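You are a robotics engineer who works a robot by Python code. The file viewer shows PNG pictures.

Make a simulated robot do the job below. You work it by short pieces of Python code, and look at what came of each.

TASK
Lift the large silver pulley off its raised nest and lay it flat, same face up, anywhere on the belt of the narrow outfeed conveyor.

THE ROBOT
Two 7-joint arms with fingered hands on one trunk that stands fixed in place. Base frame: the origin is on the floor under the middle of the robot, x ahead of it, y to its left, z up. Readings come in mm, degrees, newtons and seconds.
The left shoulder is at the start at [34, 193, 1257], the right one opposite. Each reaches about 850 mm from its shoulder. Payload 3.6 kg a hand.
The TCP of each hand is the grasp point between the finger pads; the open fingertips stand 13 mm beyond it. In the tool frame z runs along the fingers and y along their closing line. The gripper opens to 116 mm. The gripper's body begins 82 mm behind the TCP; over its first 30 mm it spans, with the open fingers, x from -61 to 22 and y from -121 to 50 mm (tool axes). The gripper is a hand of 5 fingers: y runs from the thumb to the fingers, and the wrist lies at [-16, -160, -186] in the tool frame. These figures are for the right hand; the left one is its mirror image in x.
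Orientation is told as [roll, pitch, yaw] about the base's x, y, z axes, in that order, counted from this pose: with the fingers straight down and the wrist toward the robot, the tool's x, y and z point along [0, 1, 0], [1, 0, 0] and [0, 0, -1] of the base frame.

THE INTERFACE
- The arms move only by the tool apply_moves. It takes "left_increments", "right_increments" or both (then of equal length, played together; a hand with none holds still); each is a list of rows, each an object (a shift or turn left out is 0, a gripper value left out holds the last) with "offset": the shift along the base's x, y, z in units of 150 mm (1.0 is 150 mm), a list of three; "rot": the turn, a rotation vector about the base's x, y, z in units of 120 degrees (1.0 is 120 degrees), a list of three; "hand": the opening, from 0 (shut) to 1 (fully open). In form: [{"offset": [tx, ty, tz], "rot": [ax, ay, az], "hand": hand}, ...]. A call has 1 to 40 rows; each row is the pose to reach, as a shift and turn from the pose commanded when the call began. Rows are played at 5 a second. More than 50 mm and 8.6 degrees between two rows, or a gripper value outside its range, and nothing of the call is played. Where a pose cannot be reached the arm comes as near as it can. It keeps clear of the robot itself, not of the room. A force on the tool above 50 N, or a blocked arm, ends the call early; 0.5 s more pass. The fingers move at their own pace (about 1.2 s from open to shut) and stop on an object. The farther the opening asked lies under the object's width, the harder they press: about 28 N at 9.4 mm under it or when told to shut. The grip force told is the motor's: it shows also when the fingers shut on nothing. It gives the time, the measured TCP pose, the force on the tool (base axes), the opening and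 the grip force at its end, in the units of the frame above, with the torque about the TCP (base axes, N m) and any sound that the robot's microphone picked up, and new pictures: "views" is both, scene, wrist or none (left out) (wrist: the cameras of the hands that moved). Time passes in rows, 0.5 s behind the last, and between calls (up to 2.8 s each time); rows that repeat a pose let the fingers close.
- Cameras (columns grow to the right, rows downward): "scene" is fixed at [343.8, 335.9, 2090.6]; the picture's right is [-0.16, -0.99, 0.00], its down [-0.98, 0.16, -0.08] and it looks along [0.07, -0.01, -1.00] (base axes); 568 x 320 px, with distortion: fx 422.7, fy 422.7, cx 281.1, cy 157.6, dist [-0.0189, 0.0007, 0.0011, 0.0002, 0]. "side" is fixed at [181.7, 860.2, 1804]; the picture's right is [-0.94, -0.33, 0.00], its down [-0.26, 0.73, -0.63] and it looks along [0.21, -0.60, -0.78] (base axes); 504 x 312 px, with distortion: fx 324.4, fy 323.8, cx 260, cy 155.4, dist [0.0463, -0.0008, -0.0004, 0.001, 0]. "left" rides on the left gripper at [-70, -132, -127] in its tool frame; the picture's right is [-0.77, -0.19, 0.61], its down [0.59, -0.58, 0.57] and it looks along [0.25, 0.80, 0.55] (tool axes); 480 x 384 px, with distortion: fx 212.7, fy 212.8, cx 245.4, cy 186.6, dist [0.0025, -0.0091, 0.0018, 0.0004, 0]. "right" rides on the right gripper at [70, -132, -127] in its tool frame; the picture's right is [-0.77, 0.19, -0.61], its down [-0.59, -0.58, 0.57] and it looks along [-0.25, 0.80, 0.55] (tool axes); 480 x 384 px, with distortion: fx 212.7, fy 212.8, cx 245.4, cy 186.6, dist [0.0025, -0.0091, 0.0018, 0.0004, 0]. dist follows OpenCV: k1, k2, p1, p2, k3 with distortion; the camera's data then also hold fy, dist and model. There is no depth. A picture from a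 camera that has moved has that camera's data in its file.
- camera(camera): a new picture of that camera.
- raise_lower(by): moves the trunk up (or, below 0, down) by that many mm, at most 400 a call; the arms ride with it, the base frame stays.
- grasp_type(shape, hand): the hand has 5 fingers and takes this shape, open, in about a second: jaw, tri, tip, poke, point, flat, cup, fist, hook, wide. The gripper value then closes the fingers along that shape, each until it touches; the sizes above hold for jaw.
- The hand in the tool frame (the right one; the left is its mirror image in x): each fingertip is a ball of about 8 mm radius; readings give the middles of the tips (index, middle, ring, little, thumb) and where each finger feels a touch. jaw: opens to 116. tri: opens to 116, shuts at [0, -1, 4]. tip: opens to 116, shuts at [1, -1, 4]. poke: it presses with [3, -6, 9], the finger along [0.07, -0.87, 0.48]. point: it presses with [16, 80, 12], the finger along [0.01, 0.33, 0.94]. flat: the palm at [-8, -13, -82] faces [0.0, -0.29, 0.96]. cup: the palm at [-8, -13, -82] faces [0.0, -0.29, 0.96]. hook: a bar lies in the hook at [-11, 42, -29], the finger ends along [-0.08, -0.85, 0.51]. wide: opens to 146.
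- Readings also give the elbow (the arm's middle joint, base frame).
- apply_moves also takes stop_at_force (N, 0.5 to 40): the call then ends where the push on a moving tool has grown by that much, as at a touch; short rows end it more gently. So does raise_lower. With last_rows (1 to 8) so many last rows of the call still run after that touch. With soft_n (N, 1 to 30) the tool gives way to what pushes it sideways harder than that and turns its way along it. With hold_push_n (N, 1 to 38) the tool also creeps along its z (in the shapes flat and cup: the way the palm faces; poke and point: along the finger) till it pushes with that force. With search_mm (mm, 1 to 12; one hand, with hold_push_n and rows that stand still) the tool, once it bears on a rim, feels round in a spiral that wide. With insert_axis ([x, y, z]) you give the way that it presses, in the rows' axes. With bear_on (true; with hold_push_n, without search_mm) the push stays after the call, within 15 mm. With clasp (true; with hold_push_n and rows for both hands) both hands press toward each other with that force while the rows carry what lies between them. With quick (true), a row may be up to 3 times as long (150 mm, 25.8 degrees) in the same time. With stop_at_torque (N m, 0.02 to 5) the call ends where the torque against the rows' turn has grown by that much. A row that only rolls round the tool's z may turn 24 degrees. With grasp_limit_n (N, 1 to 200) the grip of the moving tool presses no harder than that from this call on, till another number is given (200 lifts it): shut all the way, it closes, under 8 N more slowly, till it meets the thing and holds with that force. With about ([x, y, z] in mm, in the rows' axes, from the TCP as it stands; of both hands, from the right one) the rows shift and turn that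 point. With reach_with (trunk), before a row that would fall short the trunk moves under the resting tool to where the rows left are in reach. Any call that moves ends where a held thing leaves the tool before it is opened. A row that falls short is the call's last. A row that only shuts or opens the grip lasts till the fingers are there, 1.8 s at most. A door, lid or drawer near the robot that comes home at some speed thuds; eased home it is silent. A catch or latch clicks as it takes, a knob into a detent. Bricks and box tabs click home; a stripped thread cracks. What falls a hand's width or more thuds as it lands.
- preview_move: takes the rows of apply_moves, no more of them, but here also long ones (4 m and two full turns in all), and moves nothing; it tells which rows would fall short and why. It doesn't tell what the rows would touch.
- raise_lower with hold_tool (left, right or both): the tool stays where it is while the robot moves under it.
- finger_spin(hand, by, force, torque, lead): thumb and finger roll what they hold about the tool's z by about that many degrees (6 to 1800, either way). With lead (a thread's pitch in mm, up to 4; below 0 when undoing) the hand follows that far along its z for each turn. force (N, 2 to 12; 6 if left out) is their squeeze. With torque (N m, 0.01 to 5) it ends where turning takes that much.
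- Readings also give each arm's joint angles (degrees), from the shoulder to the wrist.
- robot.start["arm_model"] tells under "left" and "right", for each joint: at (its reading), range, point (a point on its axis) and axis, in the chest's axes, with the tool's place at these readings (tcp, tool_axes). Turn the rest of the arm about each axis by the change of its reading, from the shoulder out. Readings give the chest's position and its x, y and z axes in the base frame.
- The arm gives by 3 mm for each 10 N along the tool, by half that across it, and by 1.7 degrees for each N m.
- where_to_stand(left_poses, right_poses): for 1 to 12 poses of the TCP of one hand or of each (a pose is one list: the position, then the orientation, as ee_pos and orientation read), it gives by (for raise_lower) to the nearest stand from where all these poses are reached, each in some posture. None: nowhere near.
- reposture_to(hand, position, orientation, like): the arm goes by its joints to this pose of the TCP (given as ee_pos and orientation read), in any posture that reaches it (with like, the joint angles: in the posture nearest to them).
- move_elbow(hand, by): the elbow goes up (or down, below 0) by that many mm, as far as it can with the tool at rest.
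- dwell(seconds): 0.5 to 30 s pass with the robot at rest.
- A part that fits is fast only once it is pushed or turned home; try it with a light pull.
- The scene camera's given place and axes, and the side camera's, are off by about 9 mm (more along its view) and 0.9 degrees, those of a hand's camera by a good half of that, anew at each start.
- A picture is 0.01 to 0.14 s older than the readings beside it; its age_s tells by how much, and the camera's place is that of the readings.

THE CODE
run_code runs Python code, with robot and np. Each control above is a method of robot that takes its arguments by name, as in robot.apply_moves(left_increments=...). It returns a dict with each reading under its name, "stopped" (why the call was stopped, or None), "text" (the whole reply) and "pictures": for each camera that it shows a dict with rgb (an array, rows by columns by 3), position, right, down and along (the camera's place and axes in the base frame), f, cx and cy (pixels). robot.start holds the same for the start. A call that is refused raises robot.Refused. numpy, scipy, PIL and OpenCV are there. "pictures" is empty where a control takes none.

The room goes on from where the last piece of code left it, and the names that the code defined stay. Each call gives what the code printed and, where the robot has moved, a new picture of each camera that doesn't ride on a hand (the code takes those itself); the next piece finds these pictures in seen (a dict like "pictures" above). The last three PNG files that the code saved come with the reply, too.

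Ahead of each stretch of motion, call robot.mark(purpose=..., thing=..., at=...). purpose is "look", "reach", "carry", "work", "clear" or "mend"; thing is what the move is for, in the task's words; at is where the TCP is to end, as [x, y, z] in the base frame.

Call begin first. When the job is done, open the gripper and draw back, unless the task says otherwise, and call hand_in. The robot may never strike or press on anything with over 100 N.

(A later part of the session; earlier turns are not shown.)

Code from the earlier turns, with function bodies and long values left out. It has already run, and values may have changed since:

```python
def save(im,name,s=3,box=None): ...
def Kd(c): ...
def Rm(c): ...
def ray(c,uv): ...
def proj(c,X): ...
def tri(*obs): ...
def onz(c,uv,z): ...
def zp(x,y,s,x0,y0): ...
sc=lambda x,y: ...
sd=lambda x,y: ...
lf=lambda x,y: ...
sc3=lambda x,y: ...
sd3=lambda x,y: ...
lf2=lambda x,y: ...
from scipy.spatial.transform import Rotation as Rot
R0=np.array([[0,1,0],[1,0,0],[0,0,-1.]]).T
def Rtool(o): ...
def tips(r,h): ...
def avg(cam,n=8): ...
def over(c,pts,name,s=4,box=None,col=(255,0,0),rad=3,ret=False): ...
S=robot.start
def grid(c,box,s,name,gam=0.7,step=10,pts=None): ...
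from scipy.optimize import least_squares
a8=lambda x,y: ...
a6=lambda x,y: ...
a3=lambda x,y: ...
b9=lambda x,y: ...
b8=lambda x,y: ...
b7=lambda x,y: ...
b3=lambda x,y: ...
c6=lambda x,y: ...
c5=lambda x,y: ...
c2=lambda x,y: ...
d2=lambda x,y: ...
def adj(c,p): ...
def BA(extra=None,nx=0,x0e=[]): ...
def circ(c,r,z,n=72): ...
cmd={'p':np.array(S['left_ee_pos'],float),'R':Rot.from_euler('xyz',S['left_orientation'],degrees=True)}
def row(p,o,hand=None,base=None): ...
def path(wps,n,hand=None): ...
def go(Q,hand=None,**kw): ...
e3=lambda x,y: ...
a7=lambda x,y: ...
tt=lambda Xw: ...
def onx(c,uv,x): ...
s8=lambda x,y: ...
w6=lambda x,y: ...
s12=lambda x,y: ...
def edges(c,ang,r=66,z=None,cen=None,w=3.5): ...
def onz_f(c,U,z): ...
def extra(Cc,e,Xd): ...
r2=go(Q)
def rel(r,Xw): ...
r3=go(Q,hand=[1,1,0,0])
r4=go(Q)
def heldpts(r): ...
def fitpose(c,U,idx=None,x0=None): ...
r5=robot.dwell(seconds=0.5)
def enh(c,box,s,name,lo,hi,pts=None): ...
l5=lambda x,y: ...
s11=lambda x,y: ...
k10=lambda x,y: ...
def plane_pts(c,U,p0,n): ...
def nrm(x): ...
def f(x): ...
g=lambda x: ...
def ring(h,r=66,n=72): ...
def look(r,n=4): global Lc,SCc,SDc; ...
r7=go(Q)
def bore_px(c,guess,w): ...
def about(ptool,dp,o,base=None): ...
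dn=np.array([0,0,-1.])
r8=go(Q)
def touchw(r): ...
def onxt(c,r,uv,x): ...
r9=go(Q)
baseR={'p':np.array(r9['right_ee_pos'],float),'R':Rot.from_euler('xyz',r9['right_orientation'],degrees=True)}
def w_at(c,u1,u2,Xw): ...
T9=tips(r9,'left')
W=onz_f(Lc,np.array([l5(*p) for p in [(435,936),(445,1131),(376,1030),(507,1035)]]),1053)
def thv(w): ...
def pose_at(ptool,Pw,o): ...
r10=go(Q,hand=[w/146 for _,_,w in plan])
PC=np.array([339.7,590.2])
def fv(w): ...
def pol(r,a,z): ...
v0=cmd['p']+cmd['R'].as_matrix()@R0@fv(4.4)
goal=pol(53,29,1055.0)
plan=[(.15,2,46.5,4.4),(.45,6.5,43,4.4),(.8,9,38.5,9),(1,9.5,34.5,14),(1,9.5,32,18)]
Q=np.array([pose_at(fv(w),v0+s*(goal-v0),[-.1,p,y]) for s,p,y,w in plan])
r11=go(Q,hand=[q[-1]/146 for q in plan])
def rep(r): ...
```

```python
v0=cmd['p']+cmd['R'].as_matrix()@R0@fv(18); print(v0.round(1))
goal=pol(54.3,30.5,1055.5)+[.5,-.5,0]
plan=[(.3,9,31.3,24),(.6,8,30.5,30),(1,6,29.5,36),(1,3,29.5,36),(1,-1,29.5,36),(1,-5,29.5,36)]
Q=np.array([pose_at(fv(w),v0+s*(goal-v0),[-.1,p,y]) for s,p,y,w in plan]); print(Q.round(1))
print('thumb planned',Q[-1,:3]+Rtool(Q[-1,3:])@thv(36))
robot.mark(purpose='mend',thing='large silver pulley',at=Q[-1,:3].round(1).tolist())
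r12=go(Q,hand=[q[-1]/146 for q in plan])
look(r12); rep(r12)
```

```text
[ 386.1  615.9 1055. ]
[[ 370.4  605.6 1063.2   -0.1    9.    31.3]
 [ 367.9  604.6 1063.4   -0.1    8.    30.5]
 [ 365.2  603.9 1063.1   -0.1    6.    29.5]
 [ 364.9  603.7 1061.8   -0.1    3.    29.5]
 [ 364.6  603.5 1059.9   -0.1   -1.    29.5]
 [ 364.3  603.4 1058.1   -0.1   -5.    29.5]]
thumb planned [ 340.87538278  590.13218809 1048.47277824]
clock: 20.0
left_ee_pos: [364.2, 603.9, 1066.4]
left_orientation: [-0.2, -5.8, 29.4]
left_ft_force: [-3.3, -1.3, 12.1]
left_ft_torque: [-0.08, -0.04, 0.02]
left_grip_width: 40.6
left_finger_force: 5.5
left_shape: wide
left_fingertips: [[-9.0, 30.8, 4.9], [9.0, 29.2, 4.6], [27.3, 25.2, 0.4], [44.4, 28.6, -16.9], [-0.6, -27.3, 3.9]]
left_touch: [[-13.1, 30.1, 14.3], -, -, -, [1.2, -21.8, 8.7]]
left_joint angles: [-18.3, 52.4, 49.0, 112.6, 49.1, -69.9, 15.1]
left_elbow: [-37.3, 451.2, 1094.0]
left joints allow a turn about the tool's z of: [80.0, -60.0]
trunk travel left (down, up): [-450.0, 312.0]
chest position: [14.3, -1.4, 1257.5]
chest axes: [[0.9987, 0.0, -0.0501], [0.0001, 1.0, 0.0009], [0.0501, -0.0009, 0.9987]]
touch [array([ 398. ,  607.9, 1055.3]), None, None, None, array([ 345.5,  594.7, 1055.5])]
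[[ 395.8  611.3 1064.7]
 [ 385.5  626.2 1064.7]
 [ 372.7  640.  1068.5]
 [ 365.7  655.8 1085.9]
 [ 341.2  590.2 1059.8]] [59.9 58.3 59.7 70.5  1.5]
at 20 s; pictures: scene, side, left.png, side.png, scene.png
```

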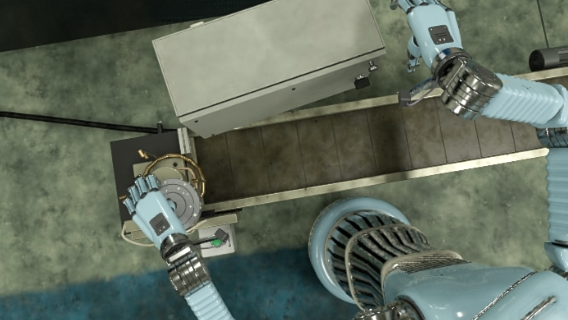

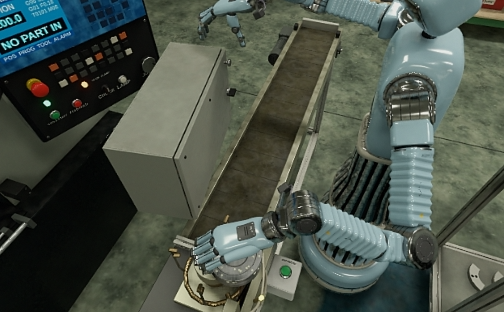

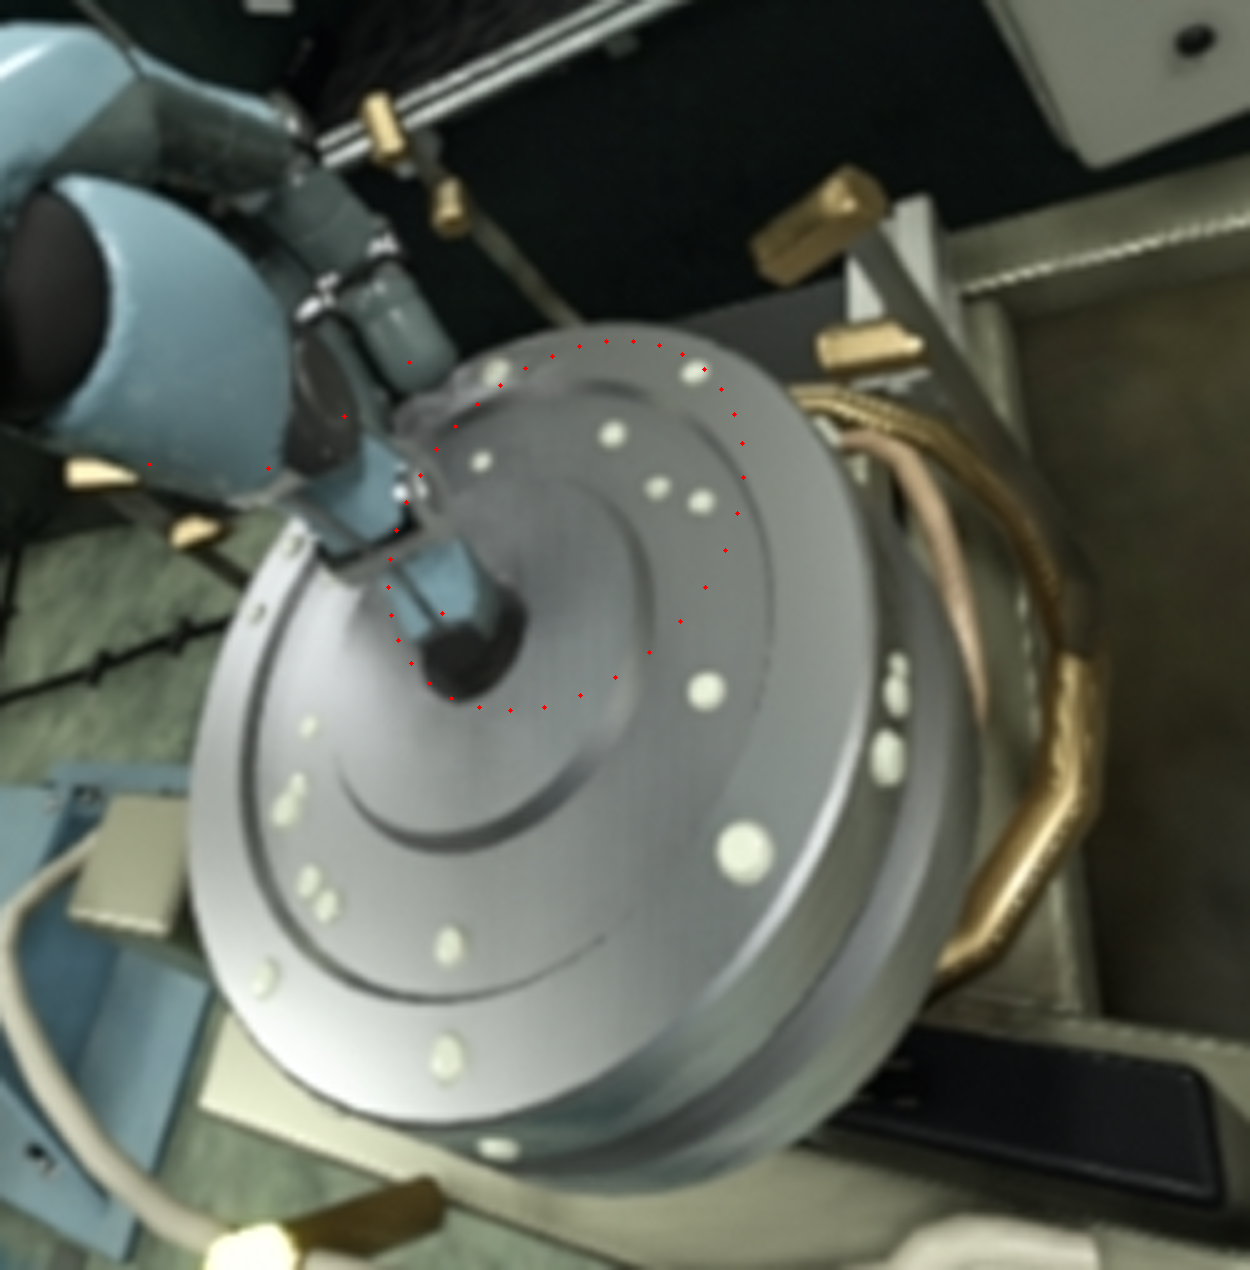

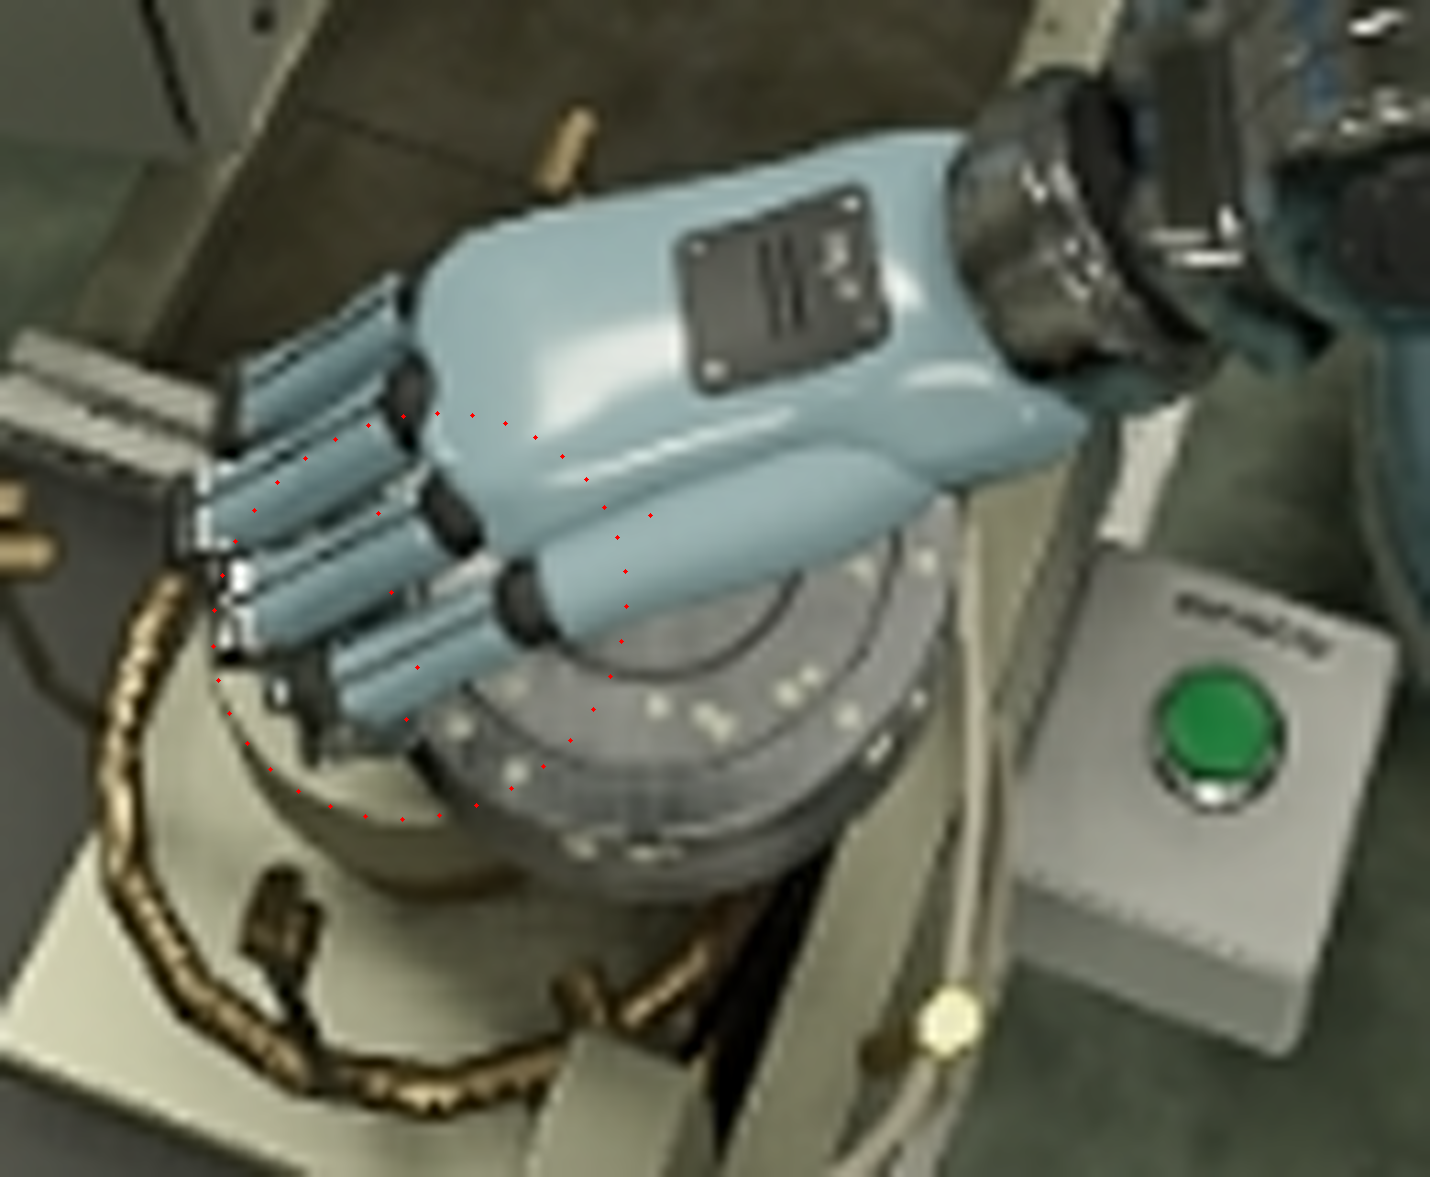

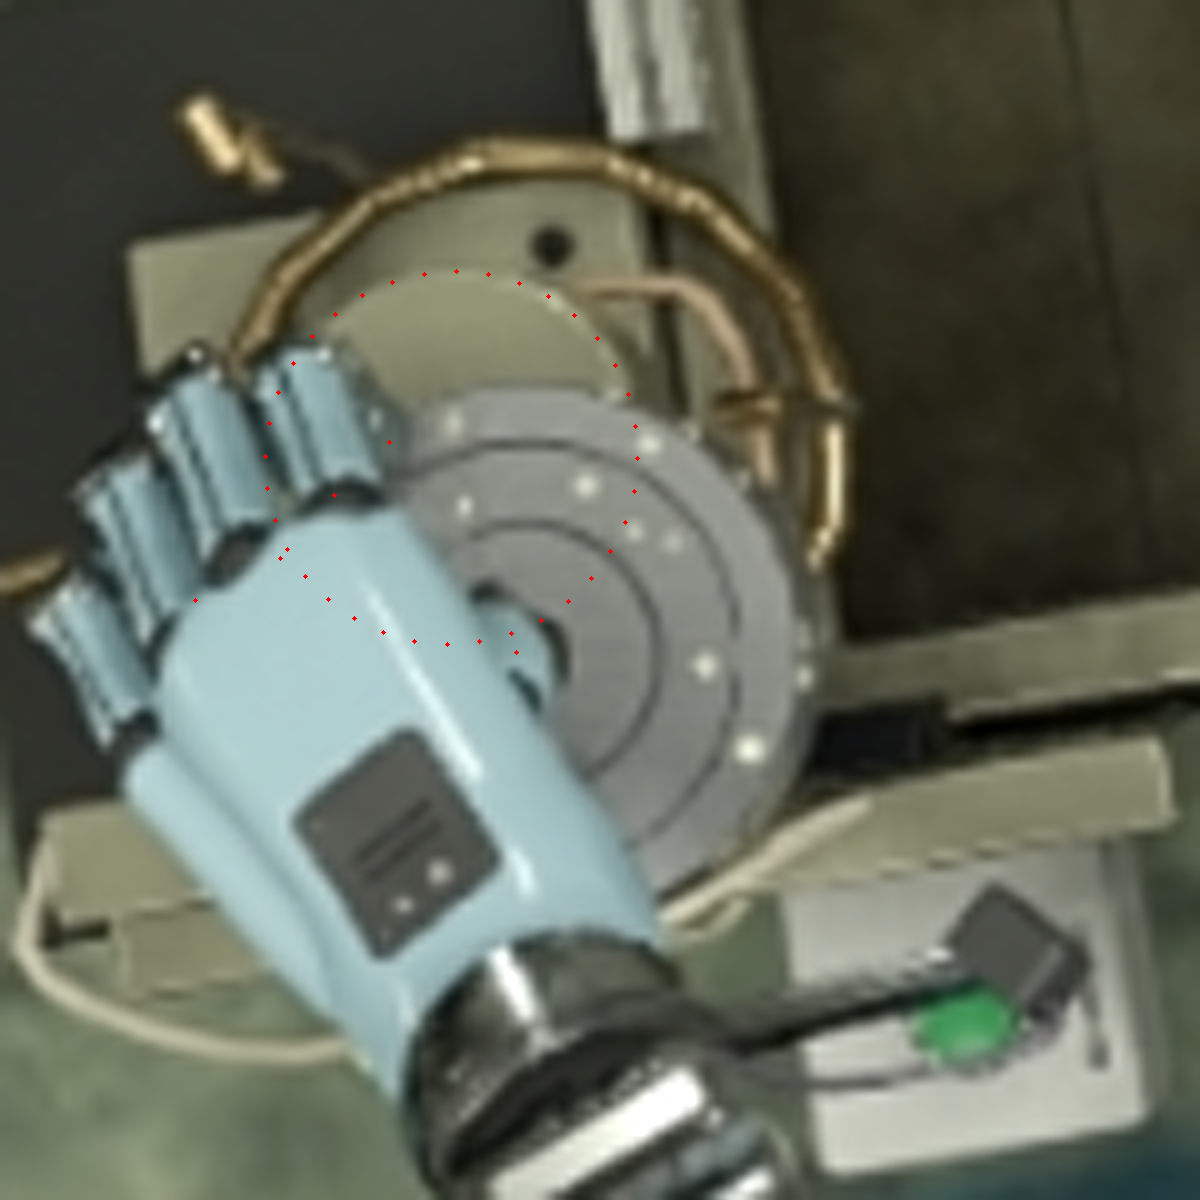

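```python
PC=np.array([337.6,588.4])
v0=cmd['p']+cmd['R'].as_matrix()@R0@fv(36)
sh=-3.2*np.array([np.cos(np.radians(38)),np.sin(np.radians(38)),0])
plan=[(.6,-5.5),(1,-7.5),(1,-10),(1,-12)]
Q=np.array([pose_at(fv(36),v0+s*sh,[-.1,p,29.5]) for s,p in plan]); print(Q.round(1))
robot.mark(purpose='mend',thing='large silver pulley',at=Q[-1,:3].round(1).tolist())
r13=go(Q)
look(r13); rep(r13)
```

```text
[[ 362.8  602.2 1057.9   -0.1   -5.5   29.5]
 [ 361.7  601.4 1056.9   -0.1   -7.5   29.5]
 [ 361.7  601.4 1055.8   -0.1  -10.    29.5]
 [ 361.7  601.4 1054.8   -0.1  -12.    29.5]]
clock: 21.3
left_ee_pos: [361.3, 600.9, 1061.4]
left_orientation: [-0.1, -12.1, 29.5]
left_ft_force: [-3.0, -1.8, 9.1]
left_ft_torque: [0.07, -0.17, -0.05]
left_grip_width: 37.8
left_finger_force: 10.1
left_shape: wide
left_fingertips: [[-8.3, 29.0, 4.2], [9.5, 28.8, 4.3], [27.0, 25.0, 0.3], [44.2, 28.1, -16.5], [-0.7, -25.8, 3.9]]
left_touch: [[-11.1, 28.1, 12.8], [10.9, 25.8, 11.7], -, -, [-0.5, -18.9, 2.1]]
left_joint angles: [-20.1, 46.0, 49.7, 116.4, 45.4, -63.1, 13.4]
left_elbow: [-55.6, 426.0, 1071.6]
left joints allow a turn about the tool's z of: [100.0, -160.0]
trunk travel left (down, up): [-450.0, 312.0]
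chest position: [14.3, -1.2, 1257.5]
chest axes: [[0.9987, 0.0001, -0.0501], [-0.0001, 1.0, 0.0007], [0.0501, -0.0007, 0.9987]]
touch [array([ 393. ,  606.1, 1054.8]), array([ 380. ,  624. , 1055.3]), None, None, array([ 345.8,  591.6, 1055.4])]
[[ 390.8  608.1 1063.4]
 [ 381.9  623.5 1063.2]
 [ 369.3  636.5 1066.3]
 [ 360.4  651.2 1083.3]
 [ 340.4  588.3 1052.2]] [56.7 56.5 57.6 66.9  2.8]
at 21 s; pictures: scene, side, left.png, side.png, scene.png
```

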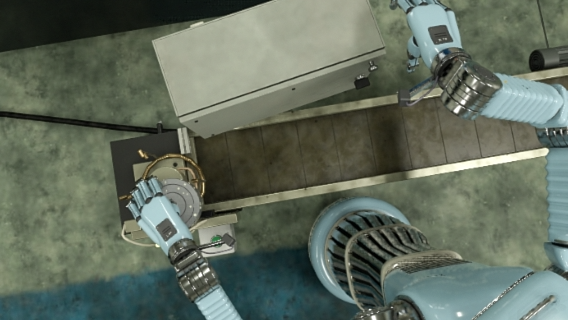

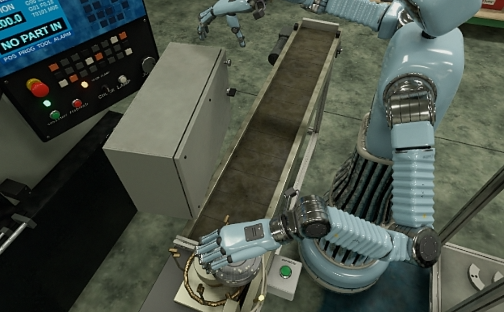

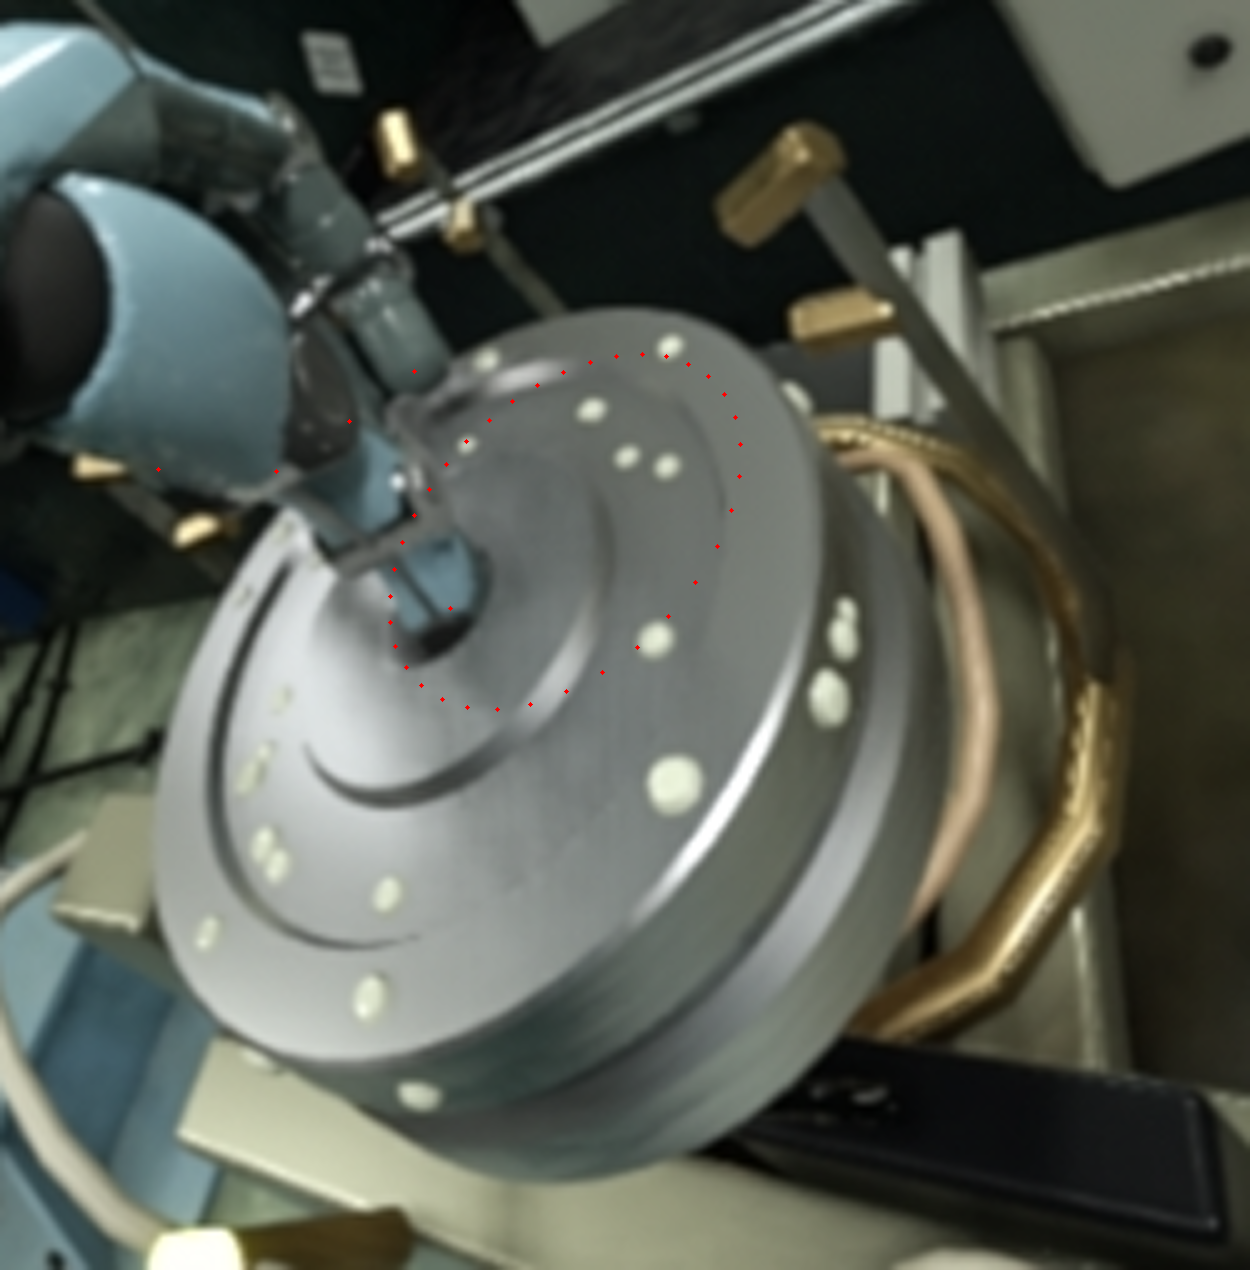

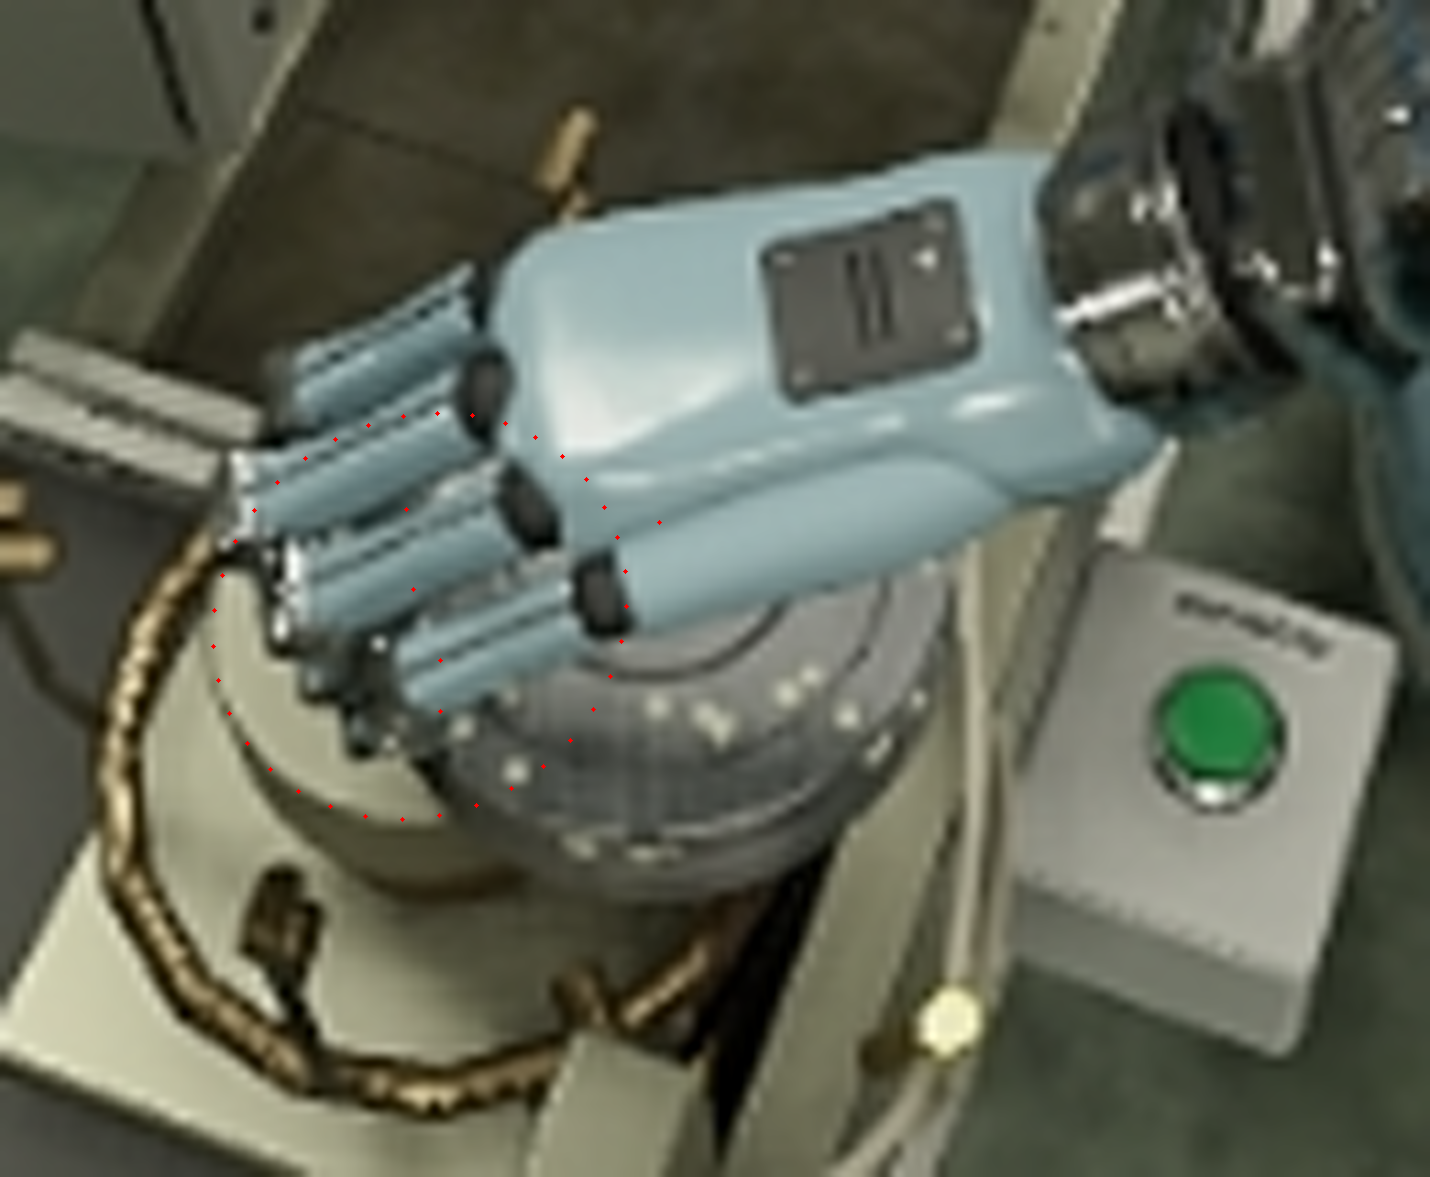

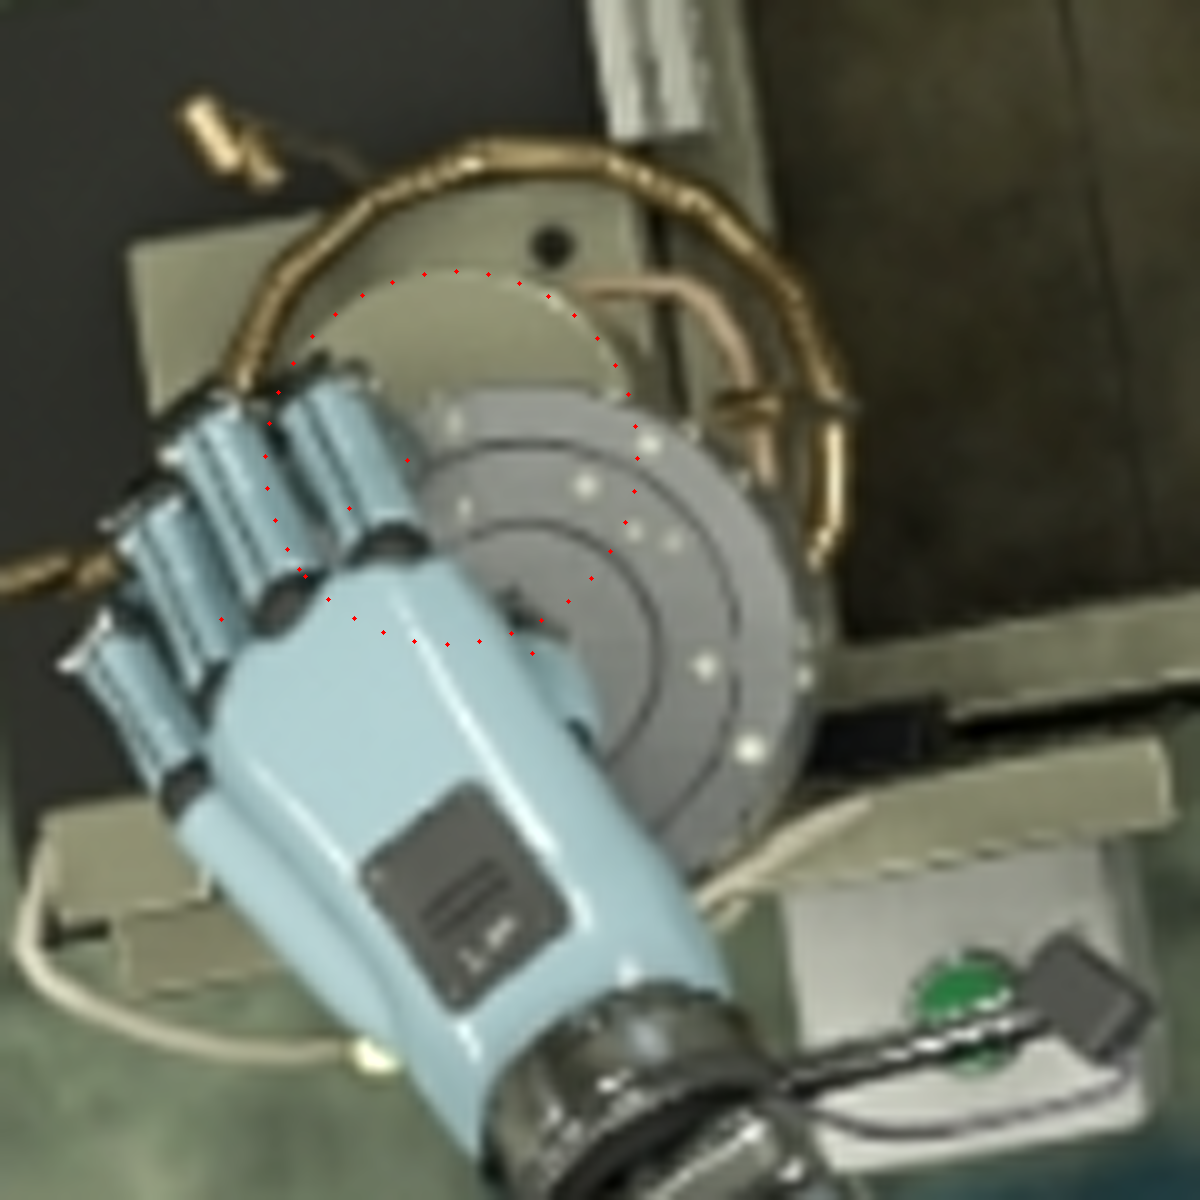

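```python
th=np.array([-0.7,-25.8,3.9]); e=np.array([np.cos(np.radians(26)),np.sin(np.radians(26)),0])
n=8; ss=.5-.5*np.cos(np.pi*np.arange(1,n+1)/n)
Q=np.array([about(th,38*s*e+min(1,3*s)*1.5*dn,[-.1,-12-1.5*min(1,3*s),29.5+7*s]) for s in ss]); print(Q.round(1))
robot.mark(purpose='mend',thing='large silver pulley',at=Q[-1,:3].round(1).tolist())
r14=go(Q)
look(r14); rep(r14)
```

```text
[[ 362.9  602.1 1054.7   -0.1  -12.2   29.8]
 [ 366.4  604.1 1054.5   -0.1  -12.7   30.5]
 [ 371.6  607.2 1054.    -0.1  -13.4   31.7]
 [ 377.8  610.8 1054.    -0.1  -13.5   33. ]
 [ 384.   614.5 1054.    -0.1  -13.5   34.3]
 [ 389.2  617.6 1054.    -0.1  -13.5   35.5]
 [ 392.7  619.6 1054.    -0.1  -13.5   36.2]
 [ 394.   620.4 1054.    -0.1  -13.5   36.5]]
clock: 23.3
left_ee_pos: [392.5, 617.6, 1061.6]
left_orientation: [-0.5, -14.1, 36.0]
left_ft_force: [-5.1, -3.7, 10.3]
left_ft_torque: [0.03, -0.19, -0.06]
left_grip_width: 37.2
left_finger_force: 2.7
left_shape: wide
left_fingertips: [[-9.4, 26.9, 4.6], [10.4, 27.9, 3.7], [27.4, 24.5, 0.0], [43.7, 26.0, -17.0], [1.3, -26.6, 5.3]]
left_touch: [[-12.6, 25.6, 12.2], [14.0, 24.9, 12.7], -, -, [-0.8, -19.2, 2.0]]
left_joint angles: [-12.4, 45.9, 44.3, 113.4, 33.3, -64.5, 20.4]
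left_elbow: [-17.6, 429.8, 1058.0]
left joints allow a turn about the tool's z of: [90.0, -140.0]
trunk travel left (down, up): [-450.0, 312.0]
chest position: [13.7, -0.7, 1257.0]
chest axes: [[0.9988, 0.0002, -0.0496], [-0.0001, 1.0, 0.0011], [0.0496, -0.0011, 0.9988]]
touch [array([ 422.4,  623.6, 1056.1]), array([ 406.4,  644.9, 1055.2]), None, None, array([ 378.3,  606.3, 1055. ])]
[[ 420.   625.9 1063.8]
 [ 409.   642.4 1064.7]
 [ 395.7  653.8 1067.3]
 [ 383.9  665.5 1084.1]
 [ 371.9  604.2 1050. ]] [90.6 89.6 87.4 89.9 37.8]
at 23 s; pictures: scene, side, left.png, side.png, scene.png
```

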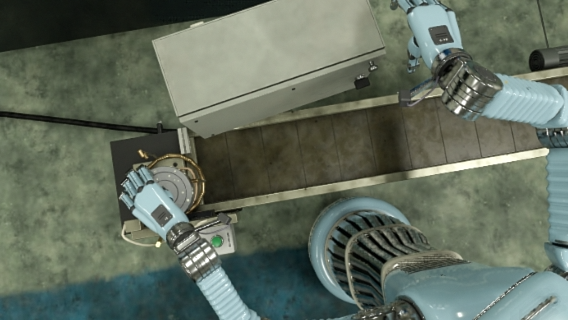

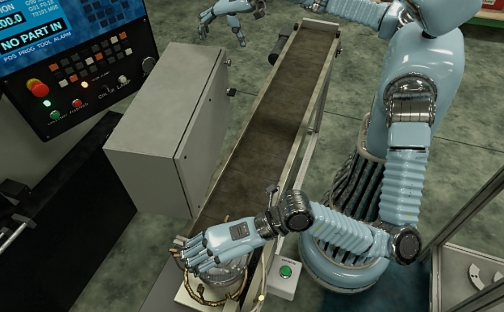

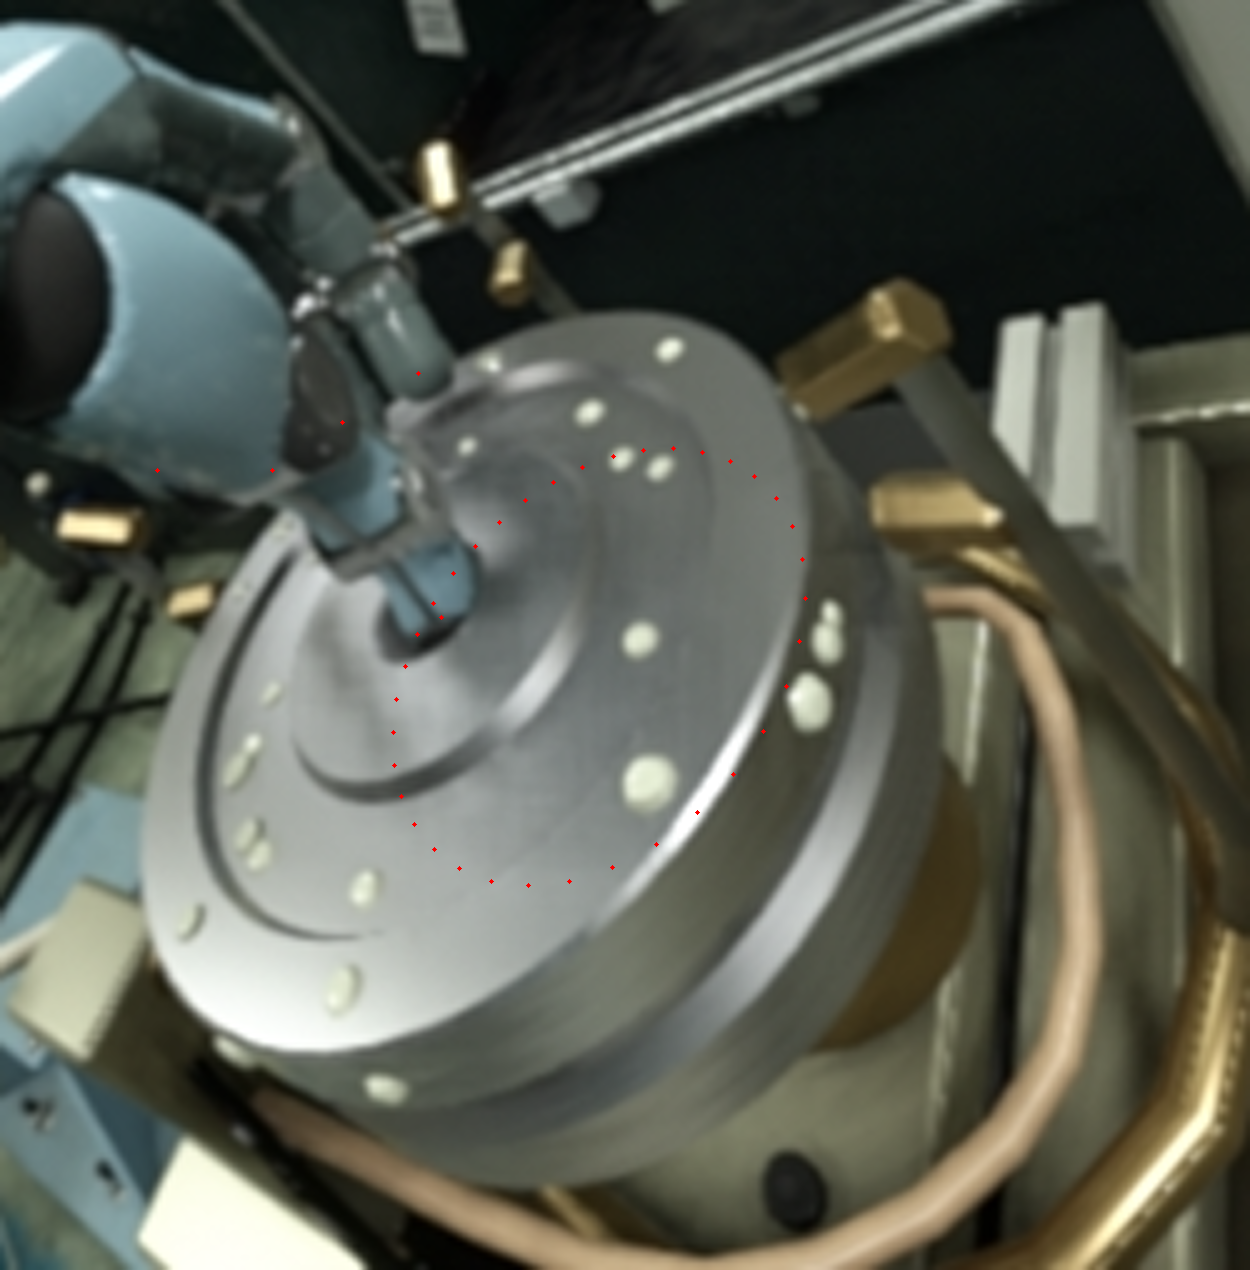

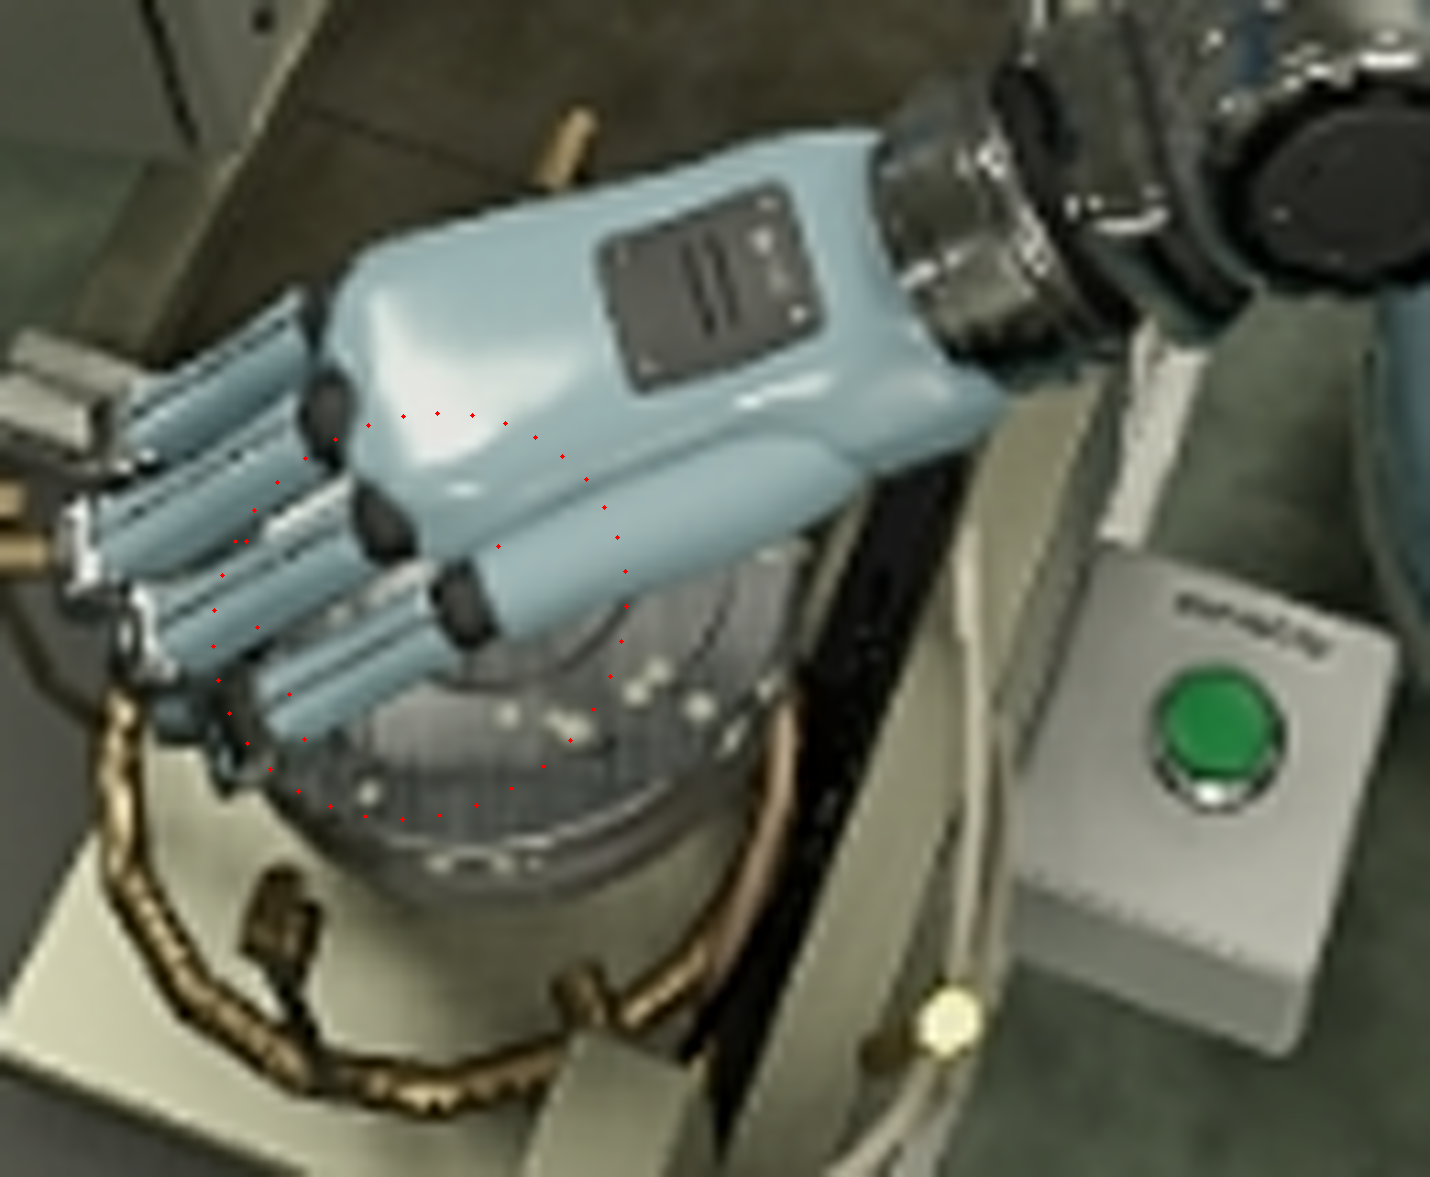

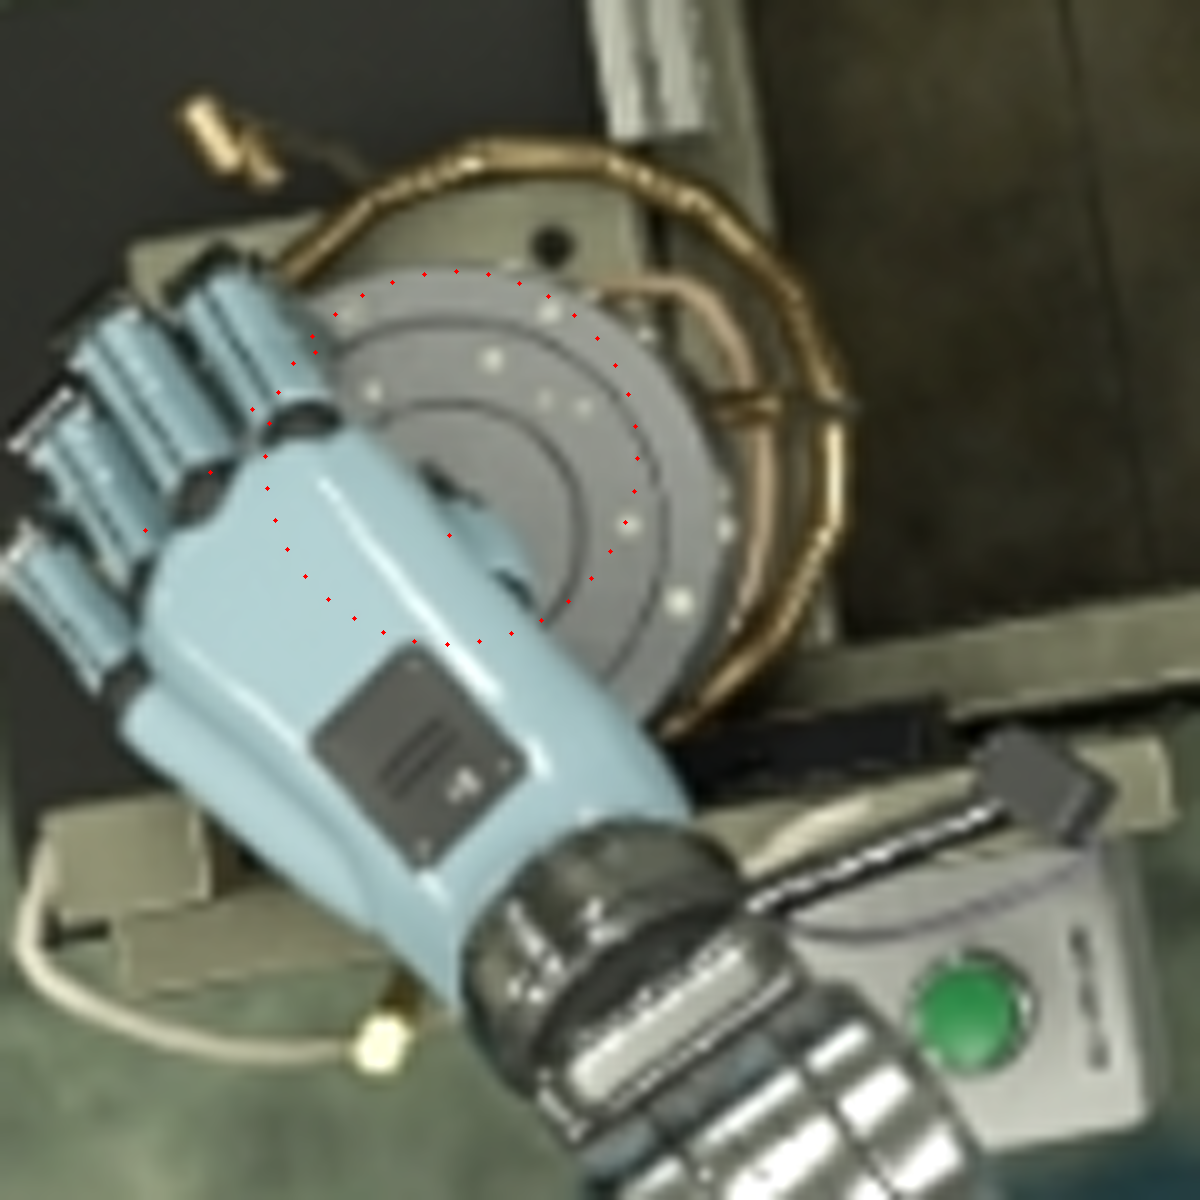

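```python
data=[('r2 wide',r2,zp(575,875,5,150,100)),('r3',r3,zp(578,840,5,150,100)),('r4',r4,zp(495,595,5,160,130)),('r5',r5,l5(412,503)),('r7',r7,l5(412,503)),('r8',r8,l5(412,522)),('r9',r9,l5(418,548)),('r11',r11,l5(408,507)),('r12',r12,l5(405,490)),('r13',r13,l5(402,482)),('r14',r14,l5(402,485)),('jaw open',S,zp(537,555,2,0,0))]
for n,r,u in data:
    t=np.array(r['left_fingertips'][4]); out=[]
    for x in (-10,-13):
        ip=onxt(Lc,r14,u,x+t[0]); d=t[1:]-ip[1:]; out.append((ip[1:].tolist(),round(float(np.hypot(*d)),1),round(float(np.degrees(np.arctan2(-d[0],d[1]))))))
    print(n,t,out)
for nm,c,U in [('sc',SCc,[k10(*p) for p in [(450,264),(600,305),(690,410),(722,540),(690,660)]]),('l',Lc,[l5(*p) for p in [(620,310),(745,345),(810,530),(230,615),(142,850),(300,1052),(560,962)]])]:
    for z in (1052.5,1055):
        W=onz_f(c,np.array(U),z); s=least_squares(lambda x:np.linalg.norm(W[:,:2]-x[:2],axis=1)-x[2],[370,600,66]); print(nm,z,s.x.round(1),s.fun.round(1))
```

```text
r2 wide [  0.2 -80.1  -3.1] [([-60.1, -15.7], 23.6, 58), ([-63.9, -21.6], 24.6, 41)]
r3 [ -0.8 -71.6   1.5] [([-54.9, -13.9], 22.7, 47), ([-59.0, -20.0], 24.9, 30)]
r4 [ -0.1 -39.6   7.4] [([-38.7, -13.9], 21.3, 2), ([-43.6, -19.9], 27.6, -8)]
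r5 [  0.5 -21.4   4.5] [([-20.6, -14.7], 19.2, 2), ([-26.4, -20.6], 25.6, -11)]
r7 [  0.  -20.8   6. ] [([-21.6, -15.7], 21.7, -2), ([-27.3, -21.6], 28.4, -13)]
r8 [  1.5 -27.    5.7] [([-23.9, -14.6], 20.5, 9), ([-29.3, -20.4], 26.2, -5)]
r9 [  2.6 -33.7   6.2] [([-27.5, -12.9], 20.1, 18), ([-32.7, -18.7], 24.9, 2)]
r11 [  0.  -17.    4.9] [([-23.5, -17.4], 23.2, -16), ([-29.1, -23.2], 30.6, -23)]
r12 [ -0.6 -27.3   3.9] [([-20.6, -17.9], 22.8, 17), ([-26.4, -23.8], 27.7, 2)]
r13 [ -0.7 -25.8   3.9] [([-19.2, -18.4], 23.3, 16), ([-25.1, -24.2], 28.1, 1)]
r14 [  1.3 -26.6   5.3] [([-16.2, -14.8], 22.6, 27), ([-22.0, -20.6], 26.3, 10)]
jaw open [  0.4 -67.1   4. ] [([-60.4, -11.3], 16.7, 24), ([-64.1, -17.4], 21.6, 8)]
sc 1052.5 [371.5 604.   66. ] [-0.1  0.4 -0.5  0.2 -0. ]
sc 1055 [371.4 603.3  65.8] [-0.1  0.4 -0.5  0.2 -0. ]
l 1052.5 [373.  602.9  65.4] [ 1.2  0.4 -0.8 -2.7  2.7 -0.1 -0.6]
l 1055 [371.3 599.7  63.9] [ 1.1  0.4 -0.8 -2.6  2.7 -0.1 -0.6]
at 23 s; pictures: none, as the robot has not moved
```

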